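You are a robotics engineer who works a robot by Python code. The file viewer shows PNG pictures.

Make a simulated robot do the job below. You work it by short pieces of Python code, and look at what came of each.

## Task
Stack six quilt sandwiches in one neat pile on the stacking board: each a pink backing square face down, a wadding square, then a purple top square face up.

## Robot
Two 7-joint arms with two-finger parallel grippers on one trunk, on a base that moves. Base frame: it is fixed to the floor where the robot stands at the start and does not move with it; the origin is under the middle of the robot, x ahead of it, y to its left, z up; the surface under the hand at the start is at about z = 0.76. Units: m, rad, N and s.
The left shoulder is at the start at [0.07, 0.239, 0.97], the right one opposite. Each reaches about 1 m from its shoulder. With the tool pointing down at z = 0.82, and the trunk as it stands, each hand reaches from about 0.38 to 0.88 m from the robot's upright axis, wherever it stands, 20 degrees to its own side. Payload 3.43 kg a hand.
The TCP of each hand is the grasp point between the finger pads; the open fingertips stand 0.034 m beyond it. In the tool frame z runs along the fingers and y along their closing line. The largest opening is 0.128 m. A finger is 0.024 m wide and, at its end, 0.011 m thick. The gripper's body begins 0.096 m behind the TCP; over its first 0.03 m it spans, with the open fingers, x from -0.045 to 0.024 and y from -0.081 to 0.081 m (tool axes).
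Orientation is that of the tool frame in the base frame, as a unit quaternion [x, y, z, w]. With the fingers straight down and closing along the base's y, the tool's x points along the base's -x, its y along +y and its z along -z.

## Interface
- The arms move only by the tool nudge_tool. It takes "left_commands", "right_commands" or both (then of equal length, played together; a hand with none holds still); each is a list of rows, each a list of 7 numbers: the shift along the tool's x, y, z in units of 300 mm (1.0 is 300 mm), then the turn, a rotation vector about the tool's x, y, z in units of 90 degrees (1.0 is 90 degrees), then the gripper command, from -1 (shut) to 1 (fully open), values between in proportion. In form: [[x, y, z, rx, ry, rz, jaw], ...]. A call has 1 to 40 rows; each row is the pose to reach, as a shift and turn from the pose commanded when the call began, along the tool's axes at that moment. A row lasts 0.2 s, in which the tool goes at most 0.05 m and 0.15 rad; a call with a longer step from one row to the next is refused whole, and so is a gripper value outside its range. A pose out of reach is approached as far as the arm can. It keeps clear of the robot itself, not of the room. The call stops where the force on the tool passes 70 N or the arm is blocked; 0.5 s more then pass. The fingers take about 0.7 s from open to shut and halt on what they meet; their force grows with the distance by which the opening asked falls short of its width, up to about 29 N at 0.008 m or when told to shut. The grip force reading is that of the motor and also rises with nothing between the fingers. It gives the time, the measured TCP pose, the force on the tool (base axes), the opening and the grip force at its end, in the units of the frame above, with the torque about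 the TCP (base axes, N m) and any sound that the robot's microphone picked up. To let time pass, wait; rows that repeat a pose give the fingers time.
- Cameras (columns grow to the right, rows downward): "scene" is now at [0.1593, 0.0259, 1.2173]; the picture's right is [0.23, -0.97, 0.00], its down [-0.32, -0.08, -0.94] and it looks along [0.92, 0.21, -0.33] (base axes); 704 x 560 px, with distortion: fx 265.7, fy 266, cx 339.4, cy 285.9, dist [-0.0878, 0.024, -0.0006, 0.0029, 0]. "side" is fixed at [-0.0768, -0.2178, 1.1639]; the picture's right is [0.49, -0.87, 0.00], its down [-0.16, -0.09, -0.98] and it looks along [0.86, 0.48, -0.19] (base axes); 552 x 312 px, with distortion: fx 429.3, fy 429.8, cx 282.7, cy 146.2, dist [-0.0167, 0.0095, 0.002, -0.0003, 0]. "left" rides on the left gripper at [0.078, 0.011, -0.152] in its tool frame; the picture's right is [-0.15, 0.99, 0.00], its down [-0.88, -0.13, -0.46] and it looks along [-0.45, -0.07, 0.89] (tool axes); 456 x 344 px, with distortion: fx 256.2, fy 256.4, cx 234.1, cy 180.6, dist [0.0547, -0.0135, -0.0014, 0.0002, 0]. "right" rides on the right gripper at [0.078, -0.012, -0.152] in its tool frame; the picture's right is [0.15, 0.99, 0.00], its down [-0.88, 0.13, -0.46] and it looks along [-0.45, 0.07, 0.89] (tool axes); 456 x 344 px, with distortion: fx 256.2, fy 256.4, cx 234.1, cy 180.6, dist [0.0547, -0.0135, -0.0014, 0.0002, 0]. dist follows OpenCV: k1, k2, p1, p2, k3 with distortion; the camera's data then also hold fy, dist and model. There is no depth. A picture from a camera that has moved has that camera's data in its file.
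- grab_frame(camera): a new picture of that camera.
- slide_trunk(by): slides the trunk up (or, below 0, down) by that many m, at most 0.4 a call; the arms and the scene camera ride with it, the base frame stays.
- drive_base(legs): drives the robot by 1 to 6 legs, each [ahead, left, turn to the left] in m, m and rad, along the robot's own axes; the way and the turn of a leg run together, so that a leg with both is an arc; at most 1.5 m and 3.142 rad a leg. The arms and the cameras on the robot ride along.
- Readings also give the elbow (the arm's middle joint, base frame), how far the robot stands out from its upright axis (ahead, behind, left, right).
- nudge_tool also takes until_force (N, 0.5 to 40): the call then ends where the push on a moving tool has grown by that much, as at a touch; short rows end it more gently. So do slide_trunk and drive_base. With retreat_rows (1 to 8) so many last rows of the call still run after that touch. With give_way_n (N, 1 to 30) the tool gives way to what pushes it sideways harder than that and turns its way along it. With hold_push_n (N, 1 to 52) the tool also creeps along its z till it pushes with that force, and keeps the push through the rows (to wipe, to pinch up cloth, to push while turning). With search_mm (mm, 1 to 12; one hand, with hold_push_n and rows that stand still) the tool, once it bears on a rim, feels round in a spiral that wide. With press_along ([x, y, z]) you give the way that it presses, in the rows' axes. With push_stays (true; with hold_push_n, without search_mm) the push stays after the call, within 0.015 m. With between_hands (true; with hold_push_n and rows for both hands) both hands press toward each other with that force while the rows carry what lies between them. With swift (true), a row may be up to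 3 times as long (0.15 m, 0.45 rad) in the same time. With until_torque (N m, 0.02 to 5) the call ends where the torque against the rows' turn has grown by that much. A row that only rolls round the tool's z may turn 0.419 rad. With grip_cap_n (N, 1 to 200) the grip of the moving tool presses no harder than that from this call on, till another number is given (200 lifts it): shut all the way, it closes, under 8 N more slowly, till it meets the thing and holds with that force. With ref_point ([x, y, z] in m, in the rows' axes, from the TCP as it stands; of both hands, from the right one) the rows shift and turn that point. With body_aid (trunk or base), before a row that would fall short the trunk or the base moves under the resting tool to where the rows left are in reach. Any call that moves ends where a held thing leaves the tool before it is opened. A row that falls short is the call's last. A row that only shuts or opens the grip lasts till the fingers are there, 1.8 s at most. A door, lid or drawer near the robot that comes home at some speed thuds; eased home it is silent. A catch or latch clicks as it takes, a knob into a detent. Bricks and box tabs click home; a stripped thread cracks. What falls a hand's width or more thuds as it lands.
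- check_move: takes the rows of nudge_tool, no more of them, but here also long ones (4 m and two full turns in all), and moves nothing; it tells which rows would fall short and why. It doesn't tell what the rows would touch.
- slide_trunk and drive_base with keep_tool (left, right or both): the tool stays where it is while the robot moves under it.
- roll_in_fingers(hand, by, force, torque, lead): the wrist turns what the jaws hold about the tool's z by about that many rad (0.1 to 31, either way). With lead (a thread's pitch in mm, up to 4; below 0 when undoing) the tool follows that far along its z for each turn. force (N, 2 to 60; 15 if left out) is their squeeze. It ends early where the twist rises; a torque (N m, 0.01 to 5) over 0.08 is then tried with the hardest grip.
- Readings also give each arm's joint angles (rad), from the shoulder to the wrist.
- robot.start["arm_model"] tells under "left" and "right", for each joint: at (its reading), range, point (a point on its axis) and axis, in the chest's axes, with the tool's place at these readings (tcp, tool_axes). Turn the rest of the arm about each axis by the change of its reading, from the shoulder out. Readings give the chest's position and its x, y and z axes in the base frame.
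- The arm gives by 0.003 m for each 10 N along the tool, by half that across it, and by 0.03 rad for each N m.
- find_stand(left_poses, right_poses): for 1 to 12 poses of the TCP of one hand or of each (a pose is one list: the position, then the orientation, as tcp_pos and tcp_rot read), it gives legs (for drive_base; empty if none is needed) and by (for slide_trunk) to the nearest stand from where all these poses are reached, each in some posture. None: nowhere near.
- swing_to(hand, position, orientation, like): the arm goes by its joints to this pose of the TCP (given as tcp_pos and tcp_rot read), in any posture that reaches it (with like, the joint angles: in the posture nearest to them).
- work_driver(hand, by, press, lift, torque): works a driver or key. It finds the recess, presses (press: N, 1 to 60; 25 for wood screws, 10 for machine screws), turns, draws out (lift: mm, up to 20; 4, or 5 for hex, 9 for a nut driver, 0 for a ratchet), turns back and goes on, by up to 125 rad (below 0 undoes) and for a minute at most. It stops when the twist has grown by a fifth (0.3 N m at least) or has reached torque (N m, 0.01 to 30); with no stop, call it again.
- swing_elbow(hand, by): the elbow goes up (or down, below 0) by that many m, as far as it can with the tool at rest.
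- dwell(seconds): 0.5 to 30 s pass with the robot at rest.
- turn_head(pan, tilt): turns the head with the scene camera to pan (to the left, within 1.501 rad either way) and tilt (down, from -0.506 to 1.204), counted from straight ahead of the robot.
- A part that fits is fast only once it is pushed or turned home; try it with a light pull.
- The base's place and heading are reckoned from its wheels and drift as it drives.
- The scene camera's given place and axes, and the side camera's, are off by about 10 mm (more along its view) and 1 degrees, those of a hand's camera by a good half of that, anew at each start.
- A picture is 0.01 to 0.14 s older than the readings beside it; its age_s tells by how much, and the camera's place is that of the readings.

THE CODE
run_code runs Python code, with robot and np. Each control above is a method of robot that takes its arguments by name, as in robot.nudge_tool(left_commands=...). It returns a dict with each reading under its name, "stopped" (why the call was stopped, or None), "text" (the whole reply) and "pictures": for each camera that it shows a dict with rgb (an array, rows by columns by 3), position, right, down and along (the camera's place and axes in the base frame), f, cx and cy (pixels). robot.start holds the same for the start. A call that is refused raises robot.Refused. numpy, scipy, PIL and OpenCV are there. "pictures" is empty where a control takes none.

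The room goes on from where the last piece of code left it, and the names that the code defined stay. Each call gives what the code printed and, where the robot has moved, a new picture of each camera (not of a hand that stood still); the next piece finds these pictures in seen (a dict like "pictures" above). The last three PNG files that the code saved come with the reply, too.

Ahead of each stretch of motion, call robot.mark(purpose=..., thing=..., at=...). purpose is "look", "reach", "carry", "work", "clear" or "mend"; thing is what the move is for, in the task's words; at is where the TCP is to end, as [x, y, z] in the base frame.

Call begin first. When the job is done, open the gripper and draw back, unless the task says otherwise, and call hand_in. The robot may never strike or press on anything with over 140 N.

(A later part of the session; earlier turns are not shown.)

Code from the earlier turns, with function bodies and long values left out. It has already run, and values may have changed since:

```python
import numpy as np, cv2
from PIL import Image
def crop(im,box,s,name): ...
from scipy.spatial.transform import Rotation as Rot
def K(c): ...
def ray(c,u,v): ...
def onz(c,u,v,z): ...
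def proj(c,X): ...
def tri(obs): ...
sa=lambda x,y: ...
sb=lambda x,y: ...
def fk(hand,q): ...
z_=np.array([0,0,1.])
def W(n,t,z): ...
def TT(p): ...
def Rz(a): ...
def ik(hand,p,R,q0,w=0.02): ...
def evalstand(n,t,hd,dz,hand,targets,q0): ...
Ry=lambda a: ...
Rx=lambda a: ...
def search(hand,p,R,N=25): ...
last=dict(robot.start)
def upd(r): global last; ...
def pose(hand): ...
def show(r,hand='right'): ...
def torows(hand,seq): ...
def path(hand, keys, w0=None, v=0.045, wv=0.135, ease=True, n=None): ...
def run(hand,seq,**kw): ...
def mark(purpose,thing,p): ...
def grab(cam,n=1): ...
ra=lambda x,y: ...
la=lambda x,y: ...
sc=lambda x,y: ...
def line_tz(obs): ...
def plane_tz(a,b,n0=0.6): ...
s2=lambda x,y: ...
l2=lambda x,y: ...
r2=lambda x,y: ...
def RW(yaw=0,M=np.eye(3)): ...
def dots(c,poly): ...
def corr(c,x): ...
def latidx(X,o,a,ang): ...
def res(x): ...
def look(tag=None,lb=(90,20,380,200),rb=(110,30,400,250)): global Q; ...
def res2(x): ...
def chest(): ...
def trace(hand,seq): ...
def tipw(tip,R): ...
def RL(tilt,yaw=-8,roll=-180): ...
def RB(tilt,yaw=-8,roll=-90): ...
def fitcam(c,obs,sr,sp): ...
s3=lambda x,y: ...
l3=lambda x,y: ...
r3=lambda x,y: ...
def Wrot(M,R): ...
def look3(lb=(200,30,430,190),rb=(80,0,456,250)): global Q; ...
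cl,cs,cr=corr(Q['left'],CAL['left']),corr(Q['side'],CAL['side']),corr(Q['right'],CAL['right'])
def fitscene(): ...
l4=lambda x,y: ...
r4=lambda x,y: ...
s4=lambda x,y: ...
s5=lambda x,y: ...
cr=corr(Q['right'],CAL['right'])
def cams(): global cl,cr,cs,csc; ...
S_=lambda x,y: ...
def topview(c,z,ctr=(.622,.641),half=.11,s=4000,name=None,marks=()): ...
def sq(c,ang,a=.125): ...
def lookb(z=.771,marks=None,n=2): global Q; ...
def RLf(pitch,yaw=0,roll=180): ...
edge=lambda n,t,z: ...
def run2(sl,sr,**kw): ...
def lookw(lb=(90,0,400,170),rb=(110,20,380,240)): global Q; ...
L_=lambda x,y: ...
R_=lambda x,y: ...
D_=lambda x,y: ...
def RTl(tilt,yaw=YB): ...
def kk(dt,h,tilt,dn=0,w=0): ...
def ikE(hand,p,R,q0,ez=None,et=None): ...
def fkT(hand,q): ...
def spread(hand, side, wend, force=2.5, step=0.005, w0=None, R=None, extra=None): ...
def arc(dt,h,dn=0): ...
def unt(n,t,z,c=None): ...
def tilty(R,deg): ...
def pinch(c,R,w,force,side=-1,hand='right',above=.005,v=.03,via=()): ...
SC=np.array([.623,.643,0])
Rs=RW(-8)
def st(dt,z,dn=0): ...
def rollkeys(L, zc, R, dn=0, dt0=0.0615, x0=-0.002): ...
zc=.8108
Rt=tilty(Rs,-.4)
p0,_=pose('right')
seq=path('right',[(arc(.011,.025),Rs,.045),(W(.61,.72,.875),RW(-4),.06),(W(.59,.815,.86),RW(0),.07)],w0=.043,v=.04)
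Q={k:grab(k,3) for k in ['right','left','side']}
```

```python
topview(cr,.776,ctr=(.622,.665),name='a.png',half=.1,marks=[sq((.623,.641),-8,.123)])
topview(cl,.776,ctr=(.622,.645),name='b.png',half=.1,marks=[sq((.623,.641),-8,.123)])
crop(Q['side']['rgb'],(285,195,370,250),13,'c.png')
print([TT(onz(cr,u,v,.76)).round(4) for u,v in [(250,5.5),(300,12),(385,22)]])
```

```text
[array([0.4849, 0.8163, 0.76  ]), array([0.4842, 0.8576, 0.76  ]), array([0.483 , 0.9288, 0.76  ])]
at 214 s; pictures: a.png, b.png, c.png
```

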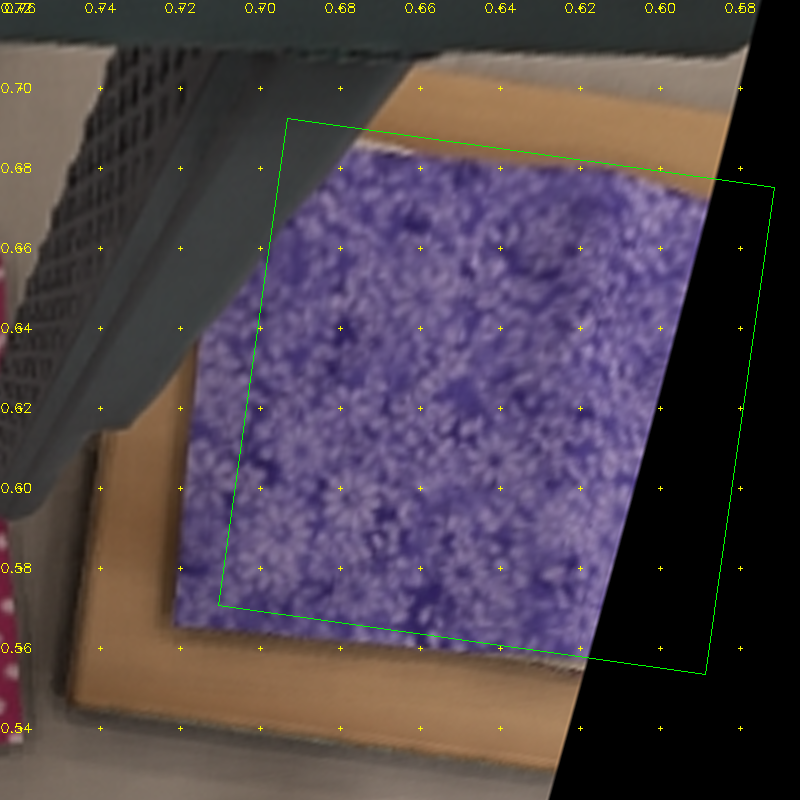

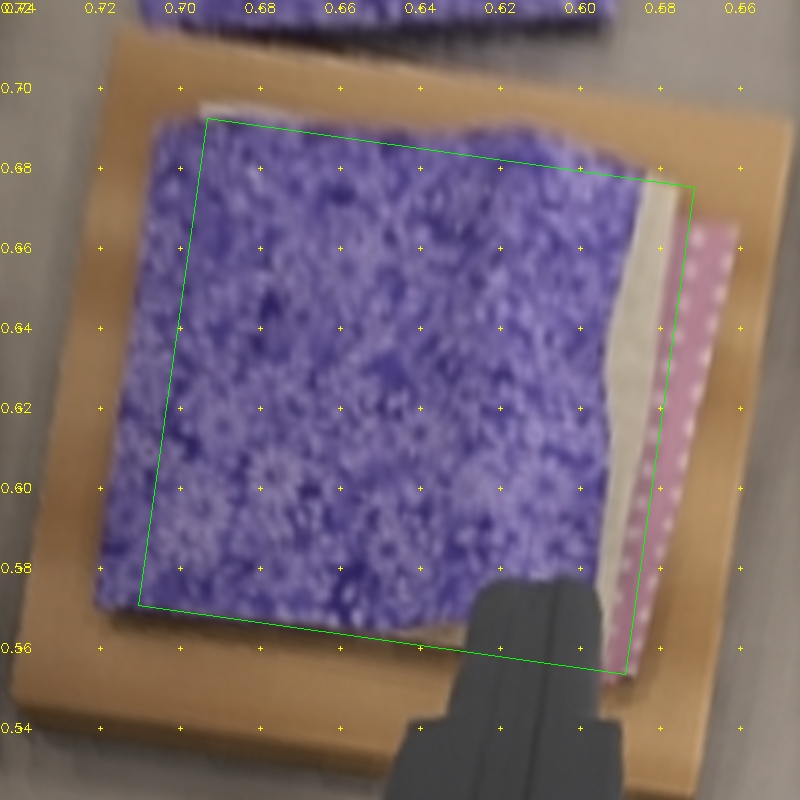

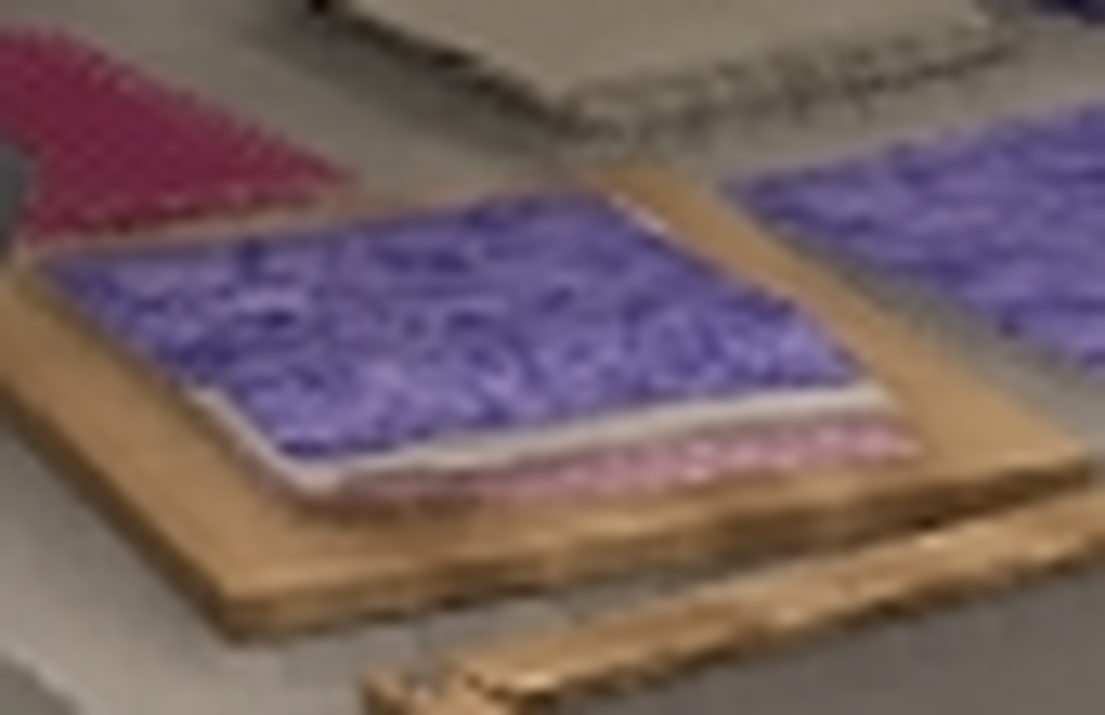

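```python
ql=np.array(last['left_joint angles'])
def tryp(name,ntz,R,q0,ets=(.62,.68,.74,.8)):
    for et in ets:
        q,e=ikE('left',W(*ntz),R,q0,et=et);a,b,pp=fkT('left',q);cam=a+b@np.array([.078,.011,-.152])
        print(name,et,round(e,3),q.round(2),'elb',pp[3].round(2),'wr',pp[5].round(2),'cam',cam.round(3))
for roll,q7 in [(90,-1.),(-90,2.1)]:
    q0=ql.copy();q0[6]=q7
    tryp('B%d'%roll,(.448,.815,.7625),RLf(0,0,roll),q0)
    tryp('C%d'%roll,(.60,.81,.92),RLf(60,0,roll),q0)
    tryp('E%d'%roll,(.53,.81,.79),RLf(25,0,roll),q0)
```

```text
B90 0.62 0.0 [-0.08  0.04 -0.24  1.51 -1.35  0.65 -0.25] elb [-0.05  0.62  0.84] wr [0.21 0.82 0.76] cam [0.296 0.893 0.773]
B90 0.68 0.0 [-0.02  0.21 -0.49  1.51 -1.02  0.44 -0.41] elb [-0.09  0.68  0.85] wr [0.21 0.82 0.76] cam [0.296 0.893 0.773]
B90 0.74 0.0 [ 0.08  0.34 -0.73  1.51 -0.43  0.3  -0.84] elb [-0.1   0.74  0.87] wr [0.21 0.82 0.76] cam [0.296 0.893 0.774]
B90 0.8 0.0 [ 0.22  0.45 -1.01  1.51  0.44  0.3  -1.56] elb [-0.1   0.8   0.89] wr [0.21 0.82 0.76] cam [0.296 0.893 0.774]
C90 0.62 0.006 [ 0.51 -0.38 -0.34  1.62  0.07 -1.75 -1.97] elb [0.23 0.68 0.95] wr [0.48 0.81 1.12] cam [0.533 0.888 1.057]
C90 0.68 0.0 [ 0.51 -0.37 -0.35  1.62  0.08 -1.75 -1.96] elb [0.23 0.68 0.95] wr [0.48 0.81 1.12] cam [0.534 0.888 1.057]
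C90 0.74 0.0 [ 0.59 -0.22 -0.52  1.62  0.27 -1.71 -1.75] elb [0.2  0.74 0.95] wr [0.48 0.81 1.12] cam [0.534 0.888 1.057]
C90 0.8 0.0 [ 0.68 -0.09 -0.71  1.62  0.45 -1.64 -1.56] elb [0.19 0.8  0.96] wr [0.48 0.81 1.12] cam [0.534 0.888 1.057]
E90 0.62 0.0 [ 0.05 -0.12 -0.28  1.69  0.64 -0.88 -2.39] elb [0.04 0.62 0.85] wr [0.32 0.81 0.89] cam [0.397 0.888 0.864]
E90 0.68 0.0 [ 0.12  0.04 -0.48  1.69  0.63 -0.75 -2.15] elb [0.01 0.68 0.85] wr [0.32 0.81 0.89] cam [0.397 0.888 0.864]
E90 0.74 0.0 [ 0.21  0.18 -0.67  1.69  0.56 -0.63 -1.88] elb [-0.01  0.74  0.86] wr [0.32 0.81 0.89] cam [0.397 0.888 0.864]
E90 0.8 0.0 [ 0.33  0.3  -0.89  1.69  0.42 -0.53 -1.55] elb [-0.02  0.8   0.89] wr [0.32 0.81 0.89] cam [0.397 0.888 0.864]
B-90 0.62 0.0 [-0.08  0.04 -0.25  1.51 -1.35  0.65  2.9 ] elb [-0.05  0.62  0.84] wr [0.21 0.81 0.76] cam [0.296 0.737 0.751]
B-90 0.68 0.0 [-0.02  0.21 -0.49  1.51 -1.02  0.44  2.73] elb [-0.09  0.68  0.85] wr [0.21 0.81 0.76] cam [0.296 0.737 0.751]
B-90 0.74 0.0 [ 0.08  0.34 -0.74  1.51 -0.43  0.3   2.3 ] elb [-0.1   0.74  0.87] wr [0.21 0.81 0.76] cam [0.296 0.737 0.752]
B-90 0.8 0.0 [ 0.22  0.45 -1.01  1.51  0.44  0.3   1.58] elb [-0.1   0.8   0.89] wr [0.21 0.82 0.76] cam [0.296 0.737 0.752]
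C-90 0.62 0.006 [ 0.51 -0.38 -0.34  1.62  0.07 -1.75  1.17] elb [0.23 0.68 0.95] wr [0.48 0.81 1.12] cam [0.514 0.732 1.046]
C-90 0.68 0.0 [ 0.51 -0.37 -0.35  1.62  0.08 -1.75  1.18] elb [0.23 0.68 0.95] wr [0.48 0.81 1.12] cam [0.514 0.732 1.046]
C-90 0.74 0.0 [ 0.59 -0.22 -0.52  1.62  0.27 -1.71  1.39] elb [0.2  0.74 0.95] wr [0.48 0.81 1.12] cam [0.514 0.732 1.046]
C-90 0.8 0.0 [ 0.68 -0.09 -0.71  1.62  0.45 -1.64  1.58] elb [0.19 0.8  0.96] wr [0.48 0.81 1.12] cam [0.514 0.732 1.046]
E-90 0.62 0.0 [ 0.05 -0.12 -0.28  1.69  0.64 -0.88  0.75] elb [0.04 0.62 0.85] wr [0.32 0.81 0.89] cam [0.388 0.732 0.844]
E-90 0.68 0.0 [ 0.12  0.04 -0.48  1.69  0.63 -0.75  1.  ] elb [0.01 0.68 0.85] wr [0.32 0.81 0.89] cam [0.388 0.732 0.844]
E-90 0.74 0.0 [ 0.21  0.18 -0.67  1.69  0.56 -0.63  1.26] elb [-0.01  0.74  0.86] wr [0.32 0.81 0.89] cam [0.388 0.732 0.844]
E-90 0.8 0.0 [ 0.33  0.3  -0.89  1.69  0.42 -0.53  1.59] elb [-0.02  0.8   0.89] wr [0.32 0.81 0.89] cam [0.388 0.732 0.844]
at 214 s; pictures: none, as the robot has not moved
```

```python
Rp=RW(2);pe=W(.5835,.821,.799)
mark('reach','pink backing squares',pe)
r=run('right',path('right',[(pe+z_*.005,Rp,.07)],v=.03))
r=run('right',[(pe-z_*.006,Rp,.07)],until_force=1.5)
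assert r['stopped']
p0,_=pose('right');p1=np.r_[W(.499,.819,0)[:2],p0[2]]
mark('carry','pink backing squares',p1)
r=run('right',path('right',[(p1,Rp,.07)],v=.009),hold_push_n=2.5)
Q={k:grab(k,2) for k in ['right','left','side']};cams()
topview(cr,.765,ctr=(.53,.81),name='a.png',half=.11)
crop(Q['left']['rgb'],(0,100,200,280),5,'b.png');crop(Q['side']['rgb'],(215,170,325,245),10,'c.png')
```

```text
right t=214.7 ntz [0.5828 0.82   0.8029] rot [0.  0.4 2. ] F [ 0.4  0.7 -0.5] w 0.0699 gf 0.2 elb [0.68 0.51 1.15] q [ 1.26  0.42 -1.71  1.47 -1.83  1.28 -1.2 ] stop None
right t=215.8 ntz [0.5838 0.8215 0.7984] rot [0.1 0.  2. ] F [-0.3 -0.3  2.3] w 0.0699 gf 0.1 elb [0.68 0.51 1.14] q [ 1.25  0.42 -1.71  1.45 -1.84  1.28 -1.2 ] stop stopped in row 1 (right hand): the force on the tool changed by as much as was asked; the commanded pose now lies on the row's line, as far along as the tool got
right t=218.5 ntz [0.4997 0.8177 0.7997] rot [ 0.3 -0.   2.1] F [2.  1.4 3.7] w 0.0699 gf 0.0 elb [0.66 0.53 1.13] q [ 1.23  0.34 -1.73  1.6  -1.91  1.32 -0.98] stop None
at 219 s; pictures: scene, right, side, a.png, b.png, c.png
```

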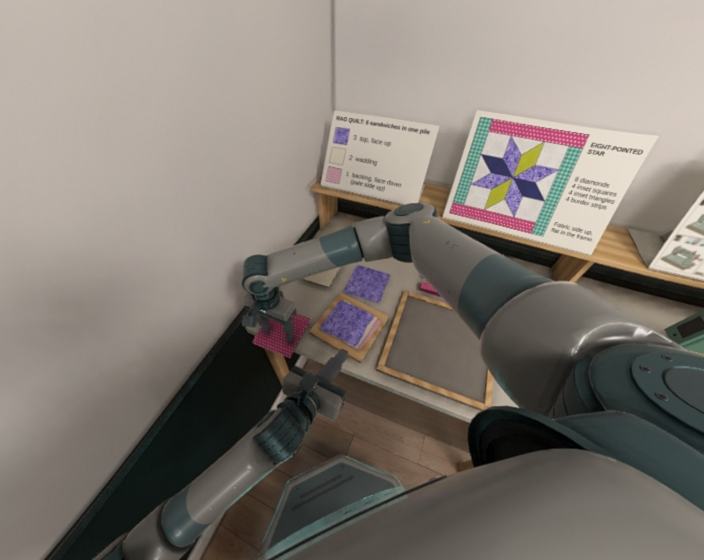

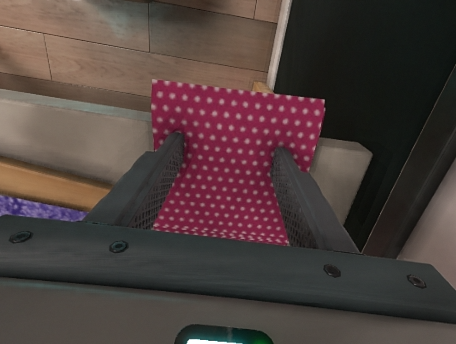

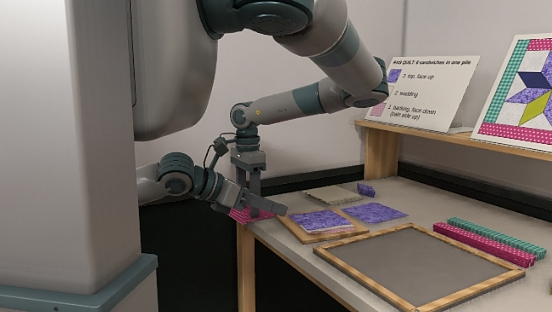

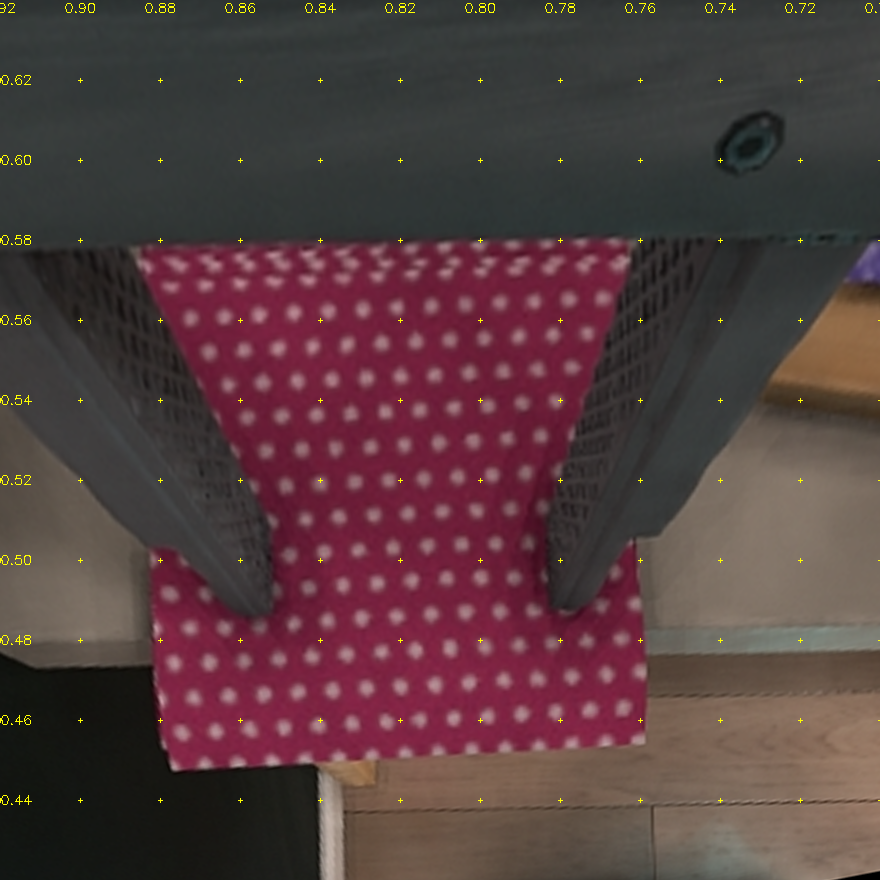

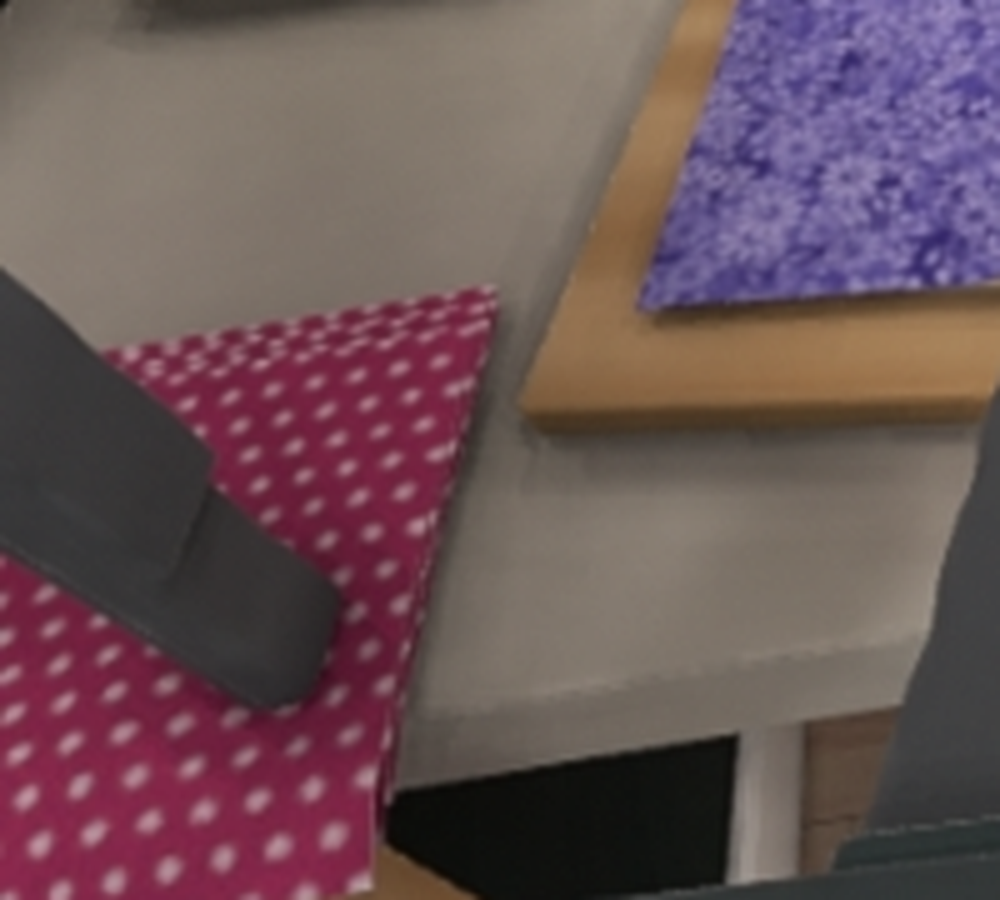

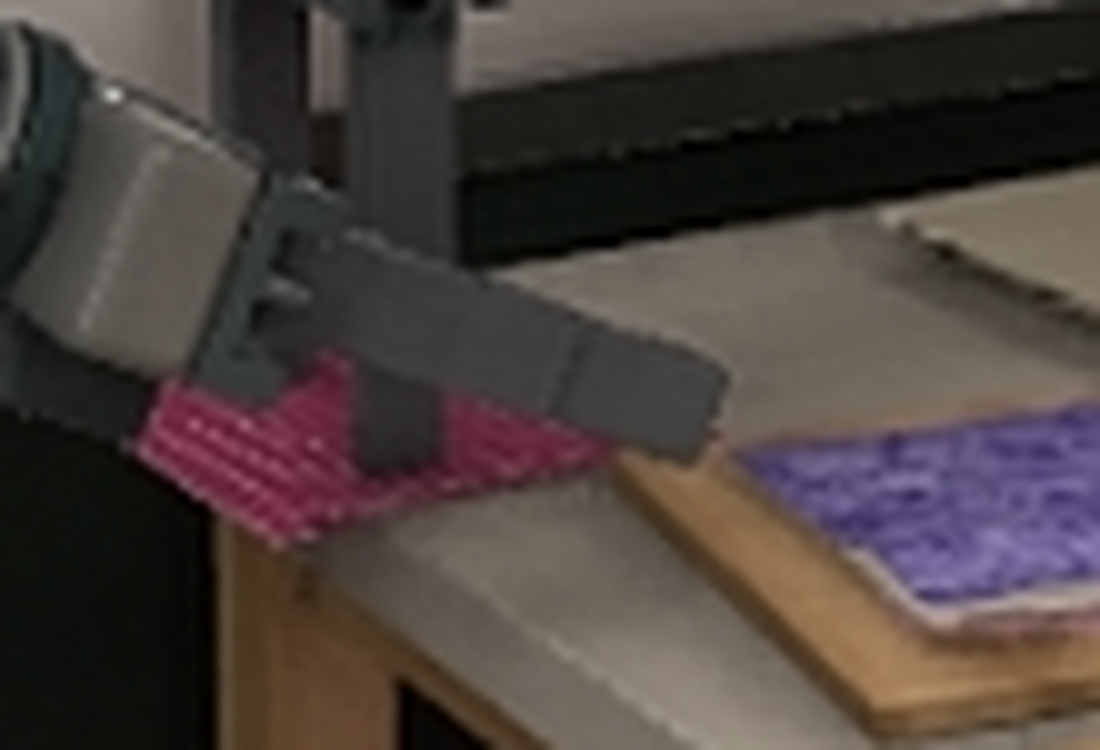

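```python
def plan_swing(hand,ntz,R,et,q7=None,N=7):
    q0=np.array(last[hand+'_joint angles']);qs=q0.copy()
    if q7 is not None: qs[6]=q7
    qt,e=ikE(hand,W(*ntz),R,qs,et=et);print('err',round(e,4),qt.round(2))
    for s in np.linspace(0,1,N):
        a,b,pp=fkT(hand,q0+(qt-q0)*s);cam=a+b@np.array([.078,.011,-.152])
        print('tip',(a+.034*b[:,2]).round(3),'pitch %.0f'%np.degrees(np.arcsin(-b[2,2])),'cam',cam.round(3),'elb',pp[3].round(2),'wr',pp[5].round(2))
    return qt
def do_swing(hand,ntz,R,qt):
    r=upd(robot.swing_to(hand=hand,position=W(*ntz).tolist(),orientation=Rot.from_matrix(R).as_quat().tolist(),like=qt.tolist()));show(r,hand);return r
RA=RLf(0,3,90);A_=(.385,.8135,.7625)
qt=plan_swing('left',A_,RA,.68,q7=-.5)
```

```text
err 0.0 [-0.12  0.33 -0.52  1.63 -0.77  0.37 -0.6 ]
tip [0.502 0.608 0.837] pitch 25 cam [0.366 0.61  0.986] elb [-0.04  0.77  0.87] wr [0.26 0.62 0.95]
tip [0.52  0.659 0.845] pitch 17 cam [0.365 0.671 0.973] elb [-0.06  0.75  0.87] wr [0.26 0.65 0.92]
tip [0.523 0.708 0.846] pitch 10 cam [0.35  0.728 0.949] elb [-0.07  0.74  0.86] wr [0.26 0.68 0.89]
tip [0.512 0.749 0.838] pitch 5 cam [0.328 0.779 0.914] elb [-0.09  0.72  0.86] wr [0.25 0.72 0.86]
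tip [0.491 0.782 0.822] pitch 2 cam [0.3   0.822 0.873] elb [-0.11  0.71  0.86] wr [0.22 0.75 0.83]
tip [0.459 0.804 0.796] pitch -0 cam [0.267 0.858 0.825] elb [-0.13  0.69  0.86] wr [0.19 0.78 0.8 ]
tip [0.419 0.815 0.763] pitch 0 cam [0.229 0.883 0.773] elb [-0.15  0.68  0.86] wr [0.15 0.8  0.76]
at 219 s; pictures: none, as the robot has not moved
```

```python
p0,Rq=pose('right')
mark('clear','pink backing squares',W(.645,.60,.885))
r=run('right',path('right',[(p0+z_*.03,Rq,.07),(W(.58,.74,.885),RW(-3),.055),(W(.645,.60,.885),Rs,.042)],v=.045))
mark('reach','pink backing squares',W(.448,.817,.7625))
r=do_swing('left',A_,RA,qt)
Q={k:grab(k,2) for k in ['right','left','side']};cams()
topview(cr,.776,ctr=(.622,.645),name='a.png',half=.1,marks=[sq((.623,.641),-8,.123)])
Image.fromarray(Q['left']['rgb']).resize((456*3,344*3),Image.LANCZOS).save('b.png');crop(Q['side']['rgb'],(150,160,325,260),7,'c.png')
```

```text
right t=221.8 ntz [0.6433 0.5989 0.8843] rot [-0.4 -0.2 -8. ] F [-0.1 -0.1 -0.4] w 0.0422 gf 0.0 elb [0.75 0.29 1.21] q [ 1.31  0.98 -1.69  2.06 -1.86  1.36 -1.  ] stop None
left t=225.0 ntz [0.3857 0.8128 0.7634] rot [ 70.5 -67.  -67. ] F [-0.6  0.1  0.2] w 0.0001 gf 22.6 elb [-0.15  0.68  0.86] q [-0.12  0.34 -0.52  1.64 -0.75  0.35 -0.62] stop None
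at 225 s; pictures: scene, right, left, side, a.png, b.png, c.png
```

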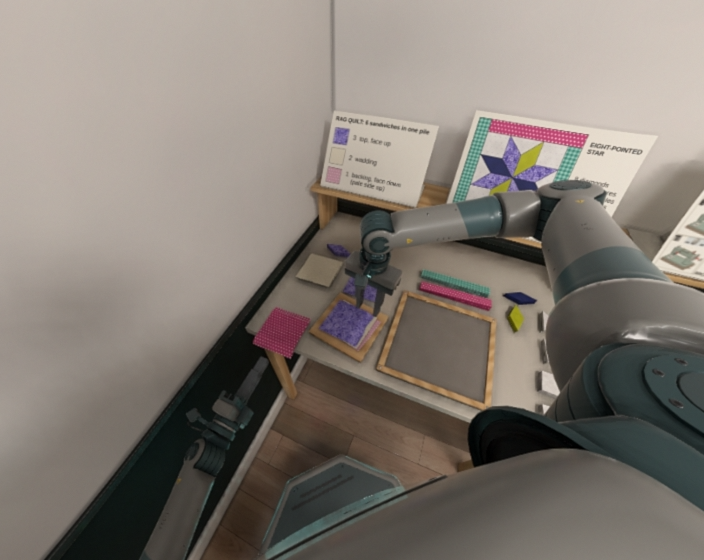

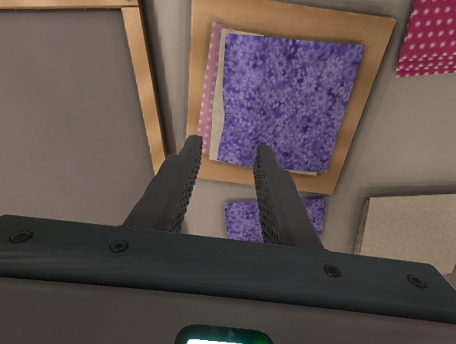

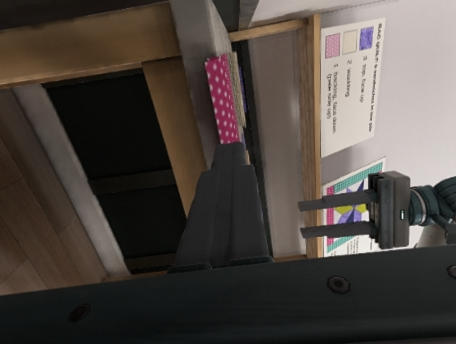

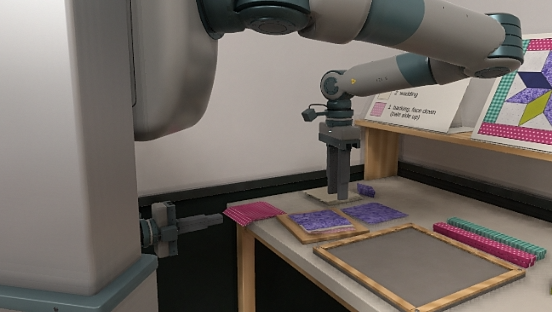

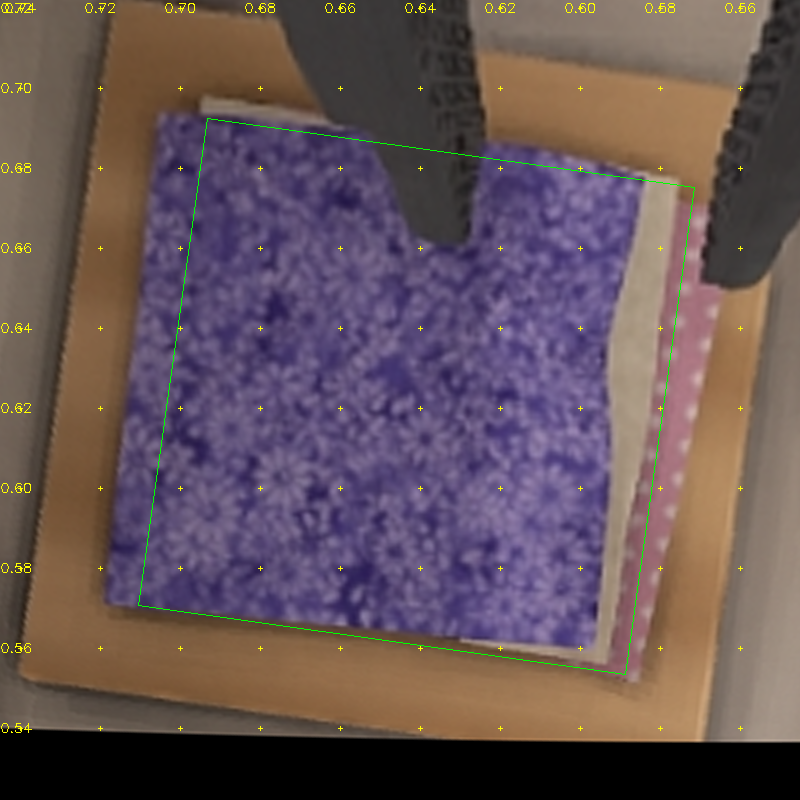

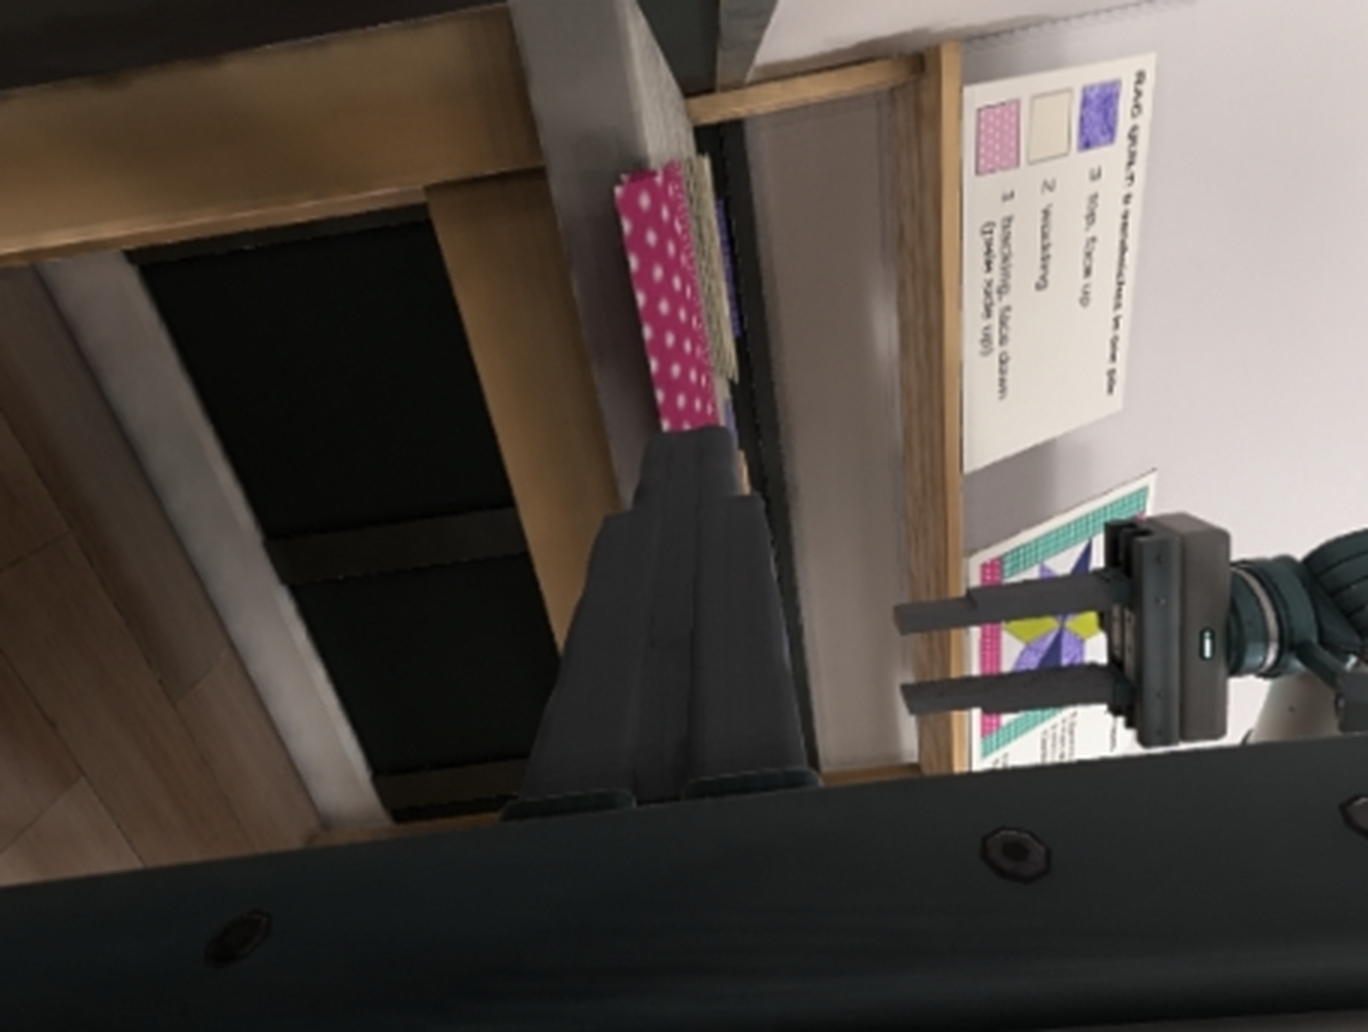

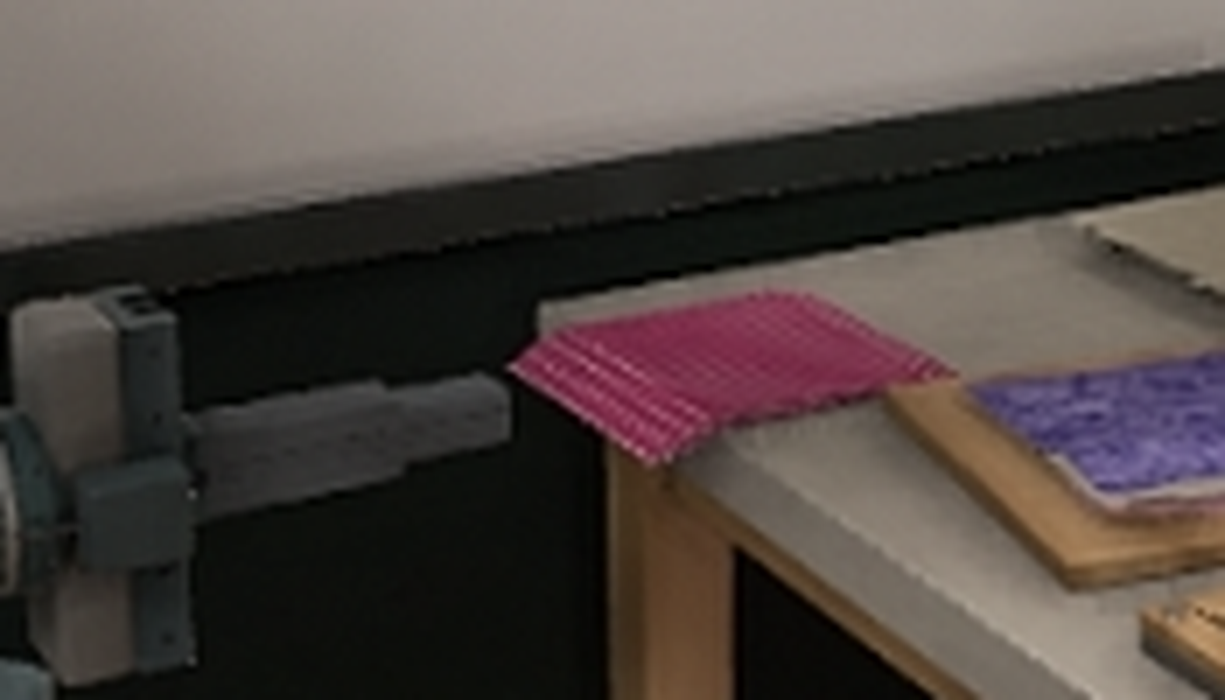

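```python
def onn(c,u,v,n):
    d=TT(ray(c,u,v));p=TT(c['position']);return p+d*(n-p[0])/d[0]
f=lambda x:(x-1)/3
print('near edge',onn(cl,f(616),f(187),.449).round(4),onn(cl,f(662),f(425),.451).round(4))
print('table top edge',onn(cl,f(603),f(0),.485).round(4),onn(cl,f(640),f(165),.485).round(4),'bottom',onn(cl,f(545),f(165),.485).round(4))
print('pile top',onn(cl,f(715),f(420),.50).round(4))
X,e=tri([(cl,f(616),f(187)),(cs,150+511/7-.43,160+368/7-.43)]);print(TT(X).round(4),e)
crop(Q['left']['rgb'],(180,30,280,170),8,'a.png')
```

```text
near edge [0.449  0.8834 0.7494] [0.451  0.8225 0.7493]
table top edge [0.485  0.9266 0.7519] [0.485  0.8882 0.7539] bottom [0.485  0.8924 0.7274]
pile top [0.5    0.8078 0.7631]
[0.45   0.8843 0.7522] [0.003, 0.003]
at 225 s; pictures: a.png
```

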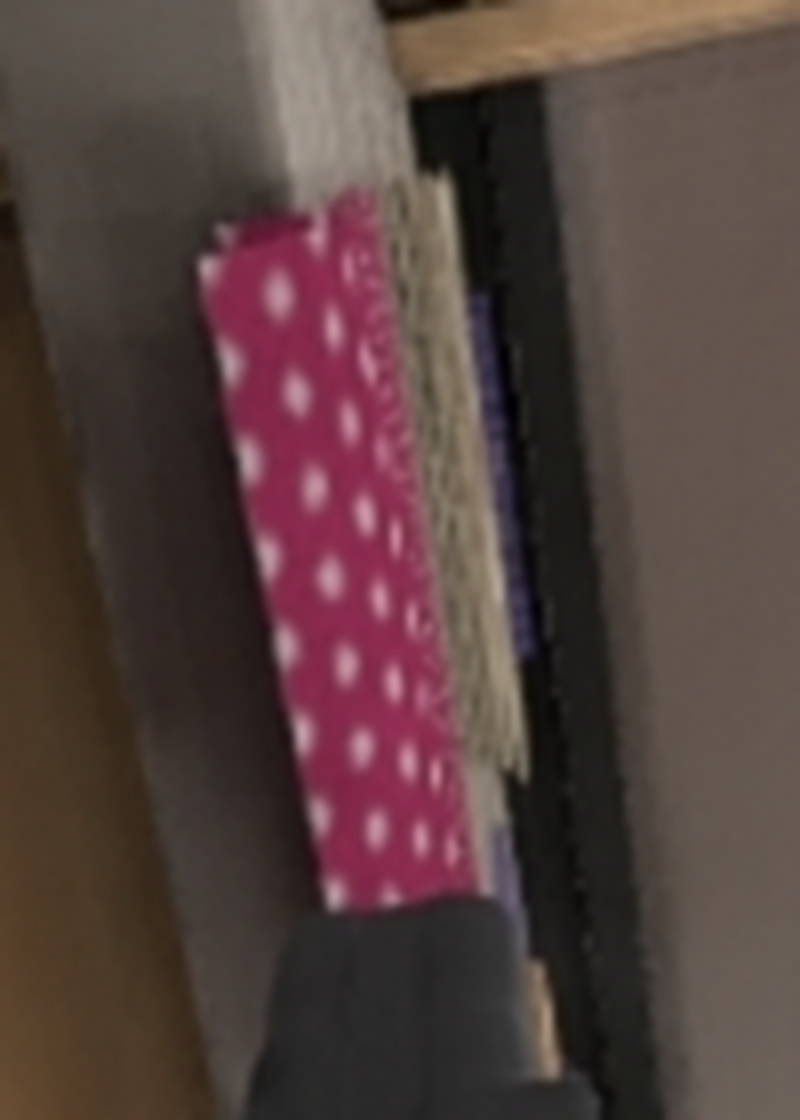

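```python
mark('reach','pink backing squares',W(.447,.817,.7615))
r=run('left',[(W(.392,.8138,.7622),RA,.03),(W(.408,.8147,.7618),RA,.05),(W(.425,.8156,.7615),RA,.05),(W(.436,.8162,.7615),RA,.05)])
r=run('left',[(W(.447,.8168,.7615),RA,.05)],until_force=2.5)
p0,_=pose('left');p0=W(TT(p0)[0]-(.002 if r['stopped'] else 0),.8168,.7618)
r=run('left',[(p0,RA,0)])
Q={k:grab(k,2) for k in ['left','side','scene']}
crop(Q['left']['rgb'],(150,10,320,200),6,'a.png');crop(Q['side']['rgb'],(170,170,325,260),8,'c.png');crop(Q['scene']['rgb'],(220,290,330,400),9,'b.png')
```

```text
left t=226.3 ntz [0.4359 0.8164 0.761 ] rot [ 70.6 -67.1 -66.9] F [-0.4 -0.6  0.4] w 0.05 gf 0.0 elb [-0.11  0.69  0.86] q [-0.02  0.27 -0.57  1.55 -0.76  0.33 -0.61] stop None
left t=227.2 ntz [0.4471 0.8174 0.7603] rot [ 70.5 -67.  -67. ] F [-0.3  0.4  0.8] w 0.05 gf 0.1 elb [-0.1   0.7   0.85] q [-0.    0.26 -0.58  1.53 -0.77  0.32 -0.61] stop None
left t=228.1 ntz [0.4464 0.816  0.7621] rot [ 70.8 -67.1 -67.5] F [ 0.5 -0.6 -0.2] w 0.0037 gf 28.6 elb [-0.1   0.7   0.85] q [ 0.    0.26 -0.58  1.53 -0.77  0.32 -0.61] stop None
at 228 s; pictures: scene, left, side, a.png, c.png, b.png
```

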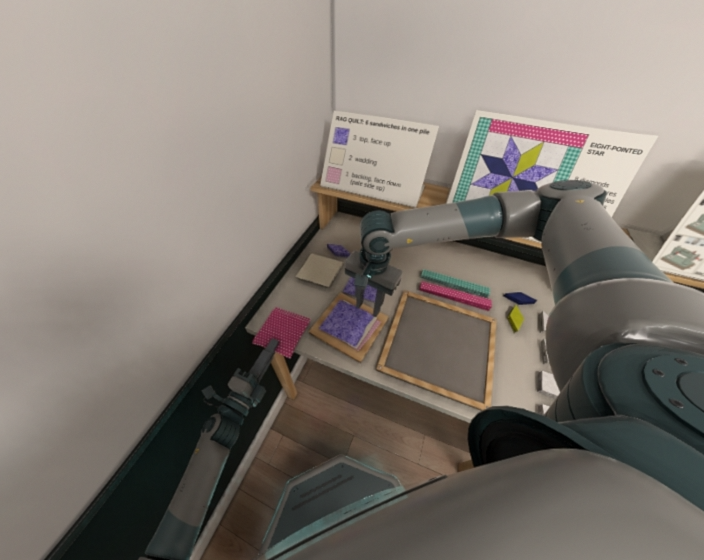

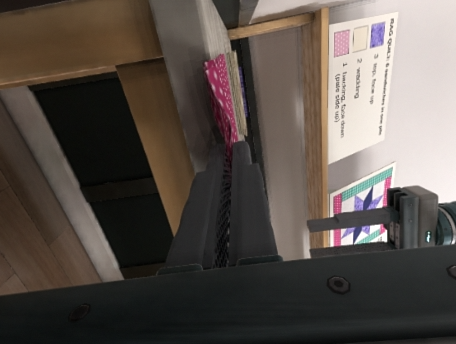

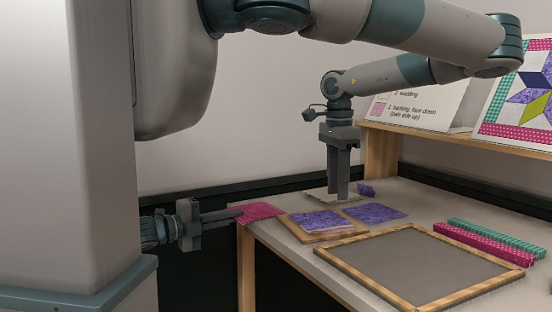

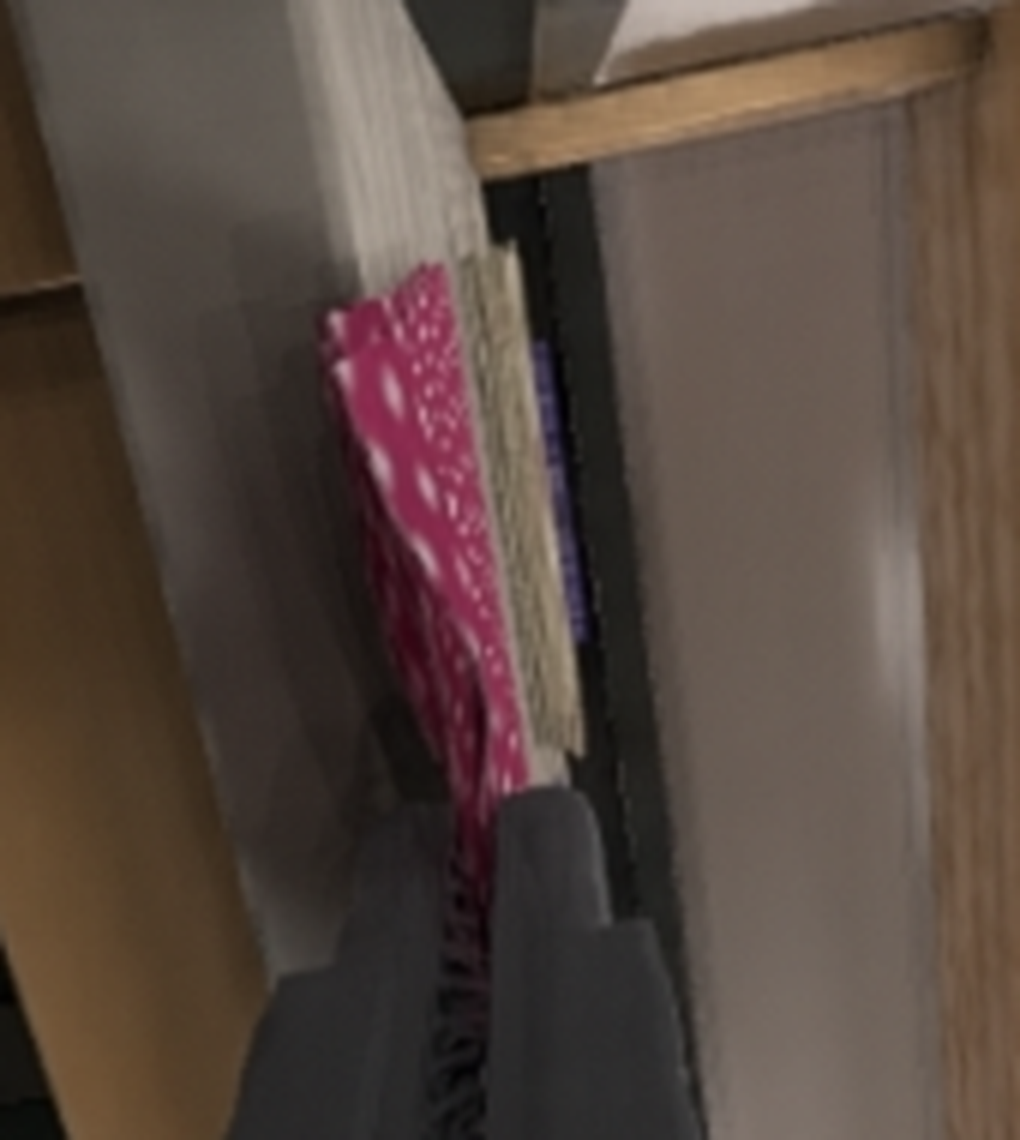

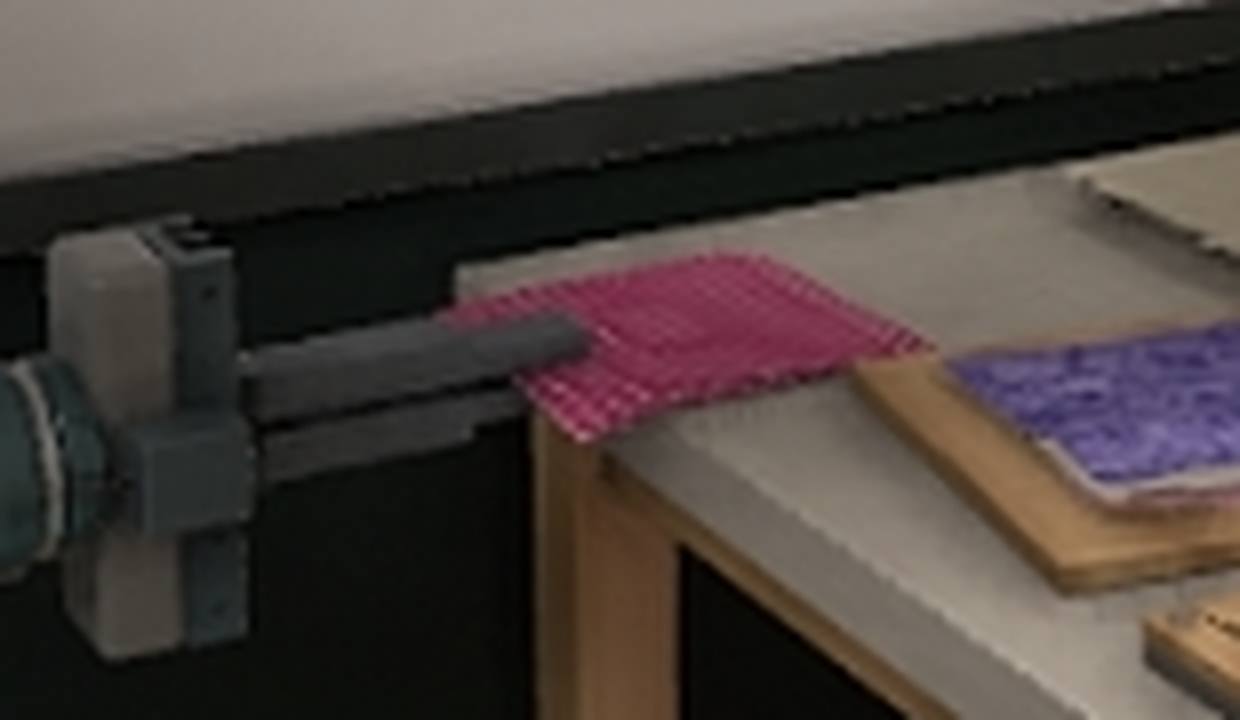

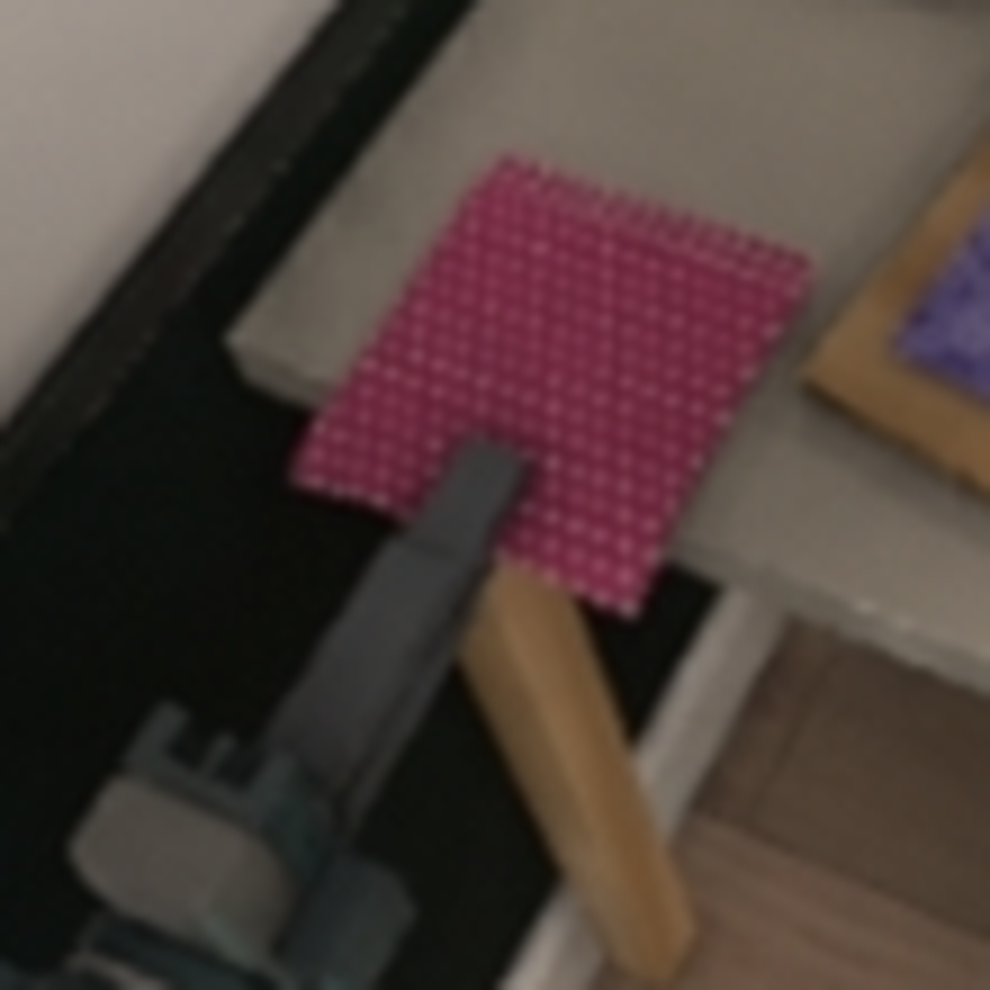

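```python
def lk(n,z,pitch,roll,t=.815,yaw=3,w=0): R=RLf(pitch,yaw,roll);return (tipw((n,t,z),R),R,w)
keys=[lk(.485,.790,10,90,.818),lk(.515,.84,33,90,.816),lk(.56,.878,55,90,.814),lk(.60,.892,65,90,.812)]
seq=path('left',keys,w0=0,v=.022,wv=.10);trace('left',seq)
c=robot.check_move(left_commands=torows('left',seq));print(c['text'][:400])
mark('work','pink backing squares',keys[-1][0])
r=run('left',seq)
Q={k:grab(k,2) for k in ['left','side','right']}
crop(Q['left']['rgb'],(100,0,400,220),4,'a.png');crop(Q['side']['rgb'],(200,110,350,250),7,'c.png')
```

```text
0 0.0 [ 0.05  0.34 -0.71  1.61 -0.76  0.16 -0.53] elb [-0.11  0.73  0.87] wr [0.21 0.8  0.79]
3 0.0 [-0.06 -0.01 -0.27  1.91 -2.43  0.84  0.82] elb [-0.03  0.61  0.84] wr [0.24 0.8  0.91]
6 0.0 [ 0.11 -0.14 -0.3   1.99 -2.8   1.32  1.08] elb [0.06 0.63 0.86] wr [0.31 0.8  1.01]
9 0.0 [ 0.43 -0.09 -0.54  1.87 -2.84  1.65  1.44] elb [0.13 0.74 0.9 ] wr [0.4  0.81 1.09]
12 0.0 [ 0.63 -0.19 -0.59  1.62 -2.84  1.8   1.51] elb [0.2  0.76 0.95] wr [0.49 0.81 1.14]
every row is in reach
left t=230.3 ntz [0.4605 0.8114 0.8079] rot [ 60.  -57.7 -71.9] F [-0.4  0.   0.4] w 0.0037 gf 28.9 elb [-0.1   0.85  0.92] q [ 0.34  0.53 -1.12  1.83 -0.45 -0.3  -0.53] stop stopped in row 5 (left hand): the arm was blocked (forearm on something outside); the commanded pose is now the measured one
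at 231 s; hardest press of base, trunk or arm so far: 48 N; pictures: scene, left, side, a.png, c.png
```

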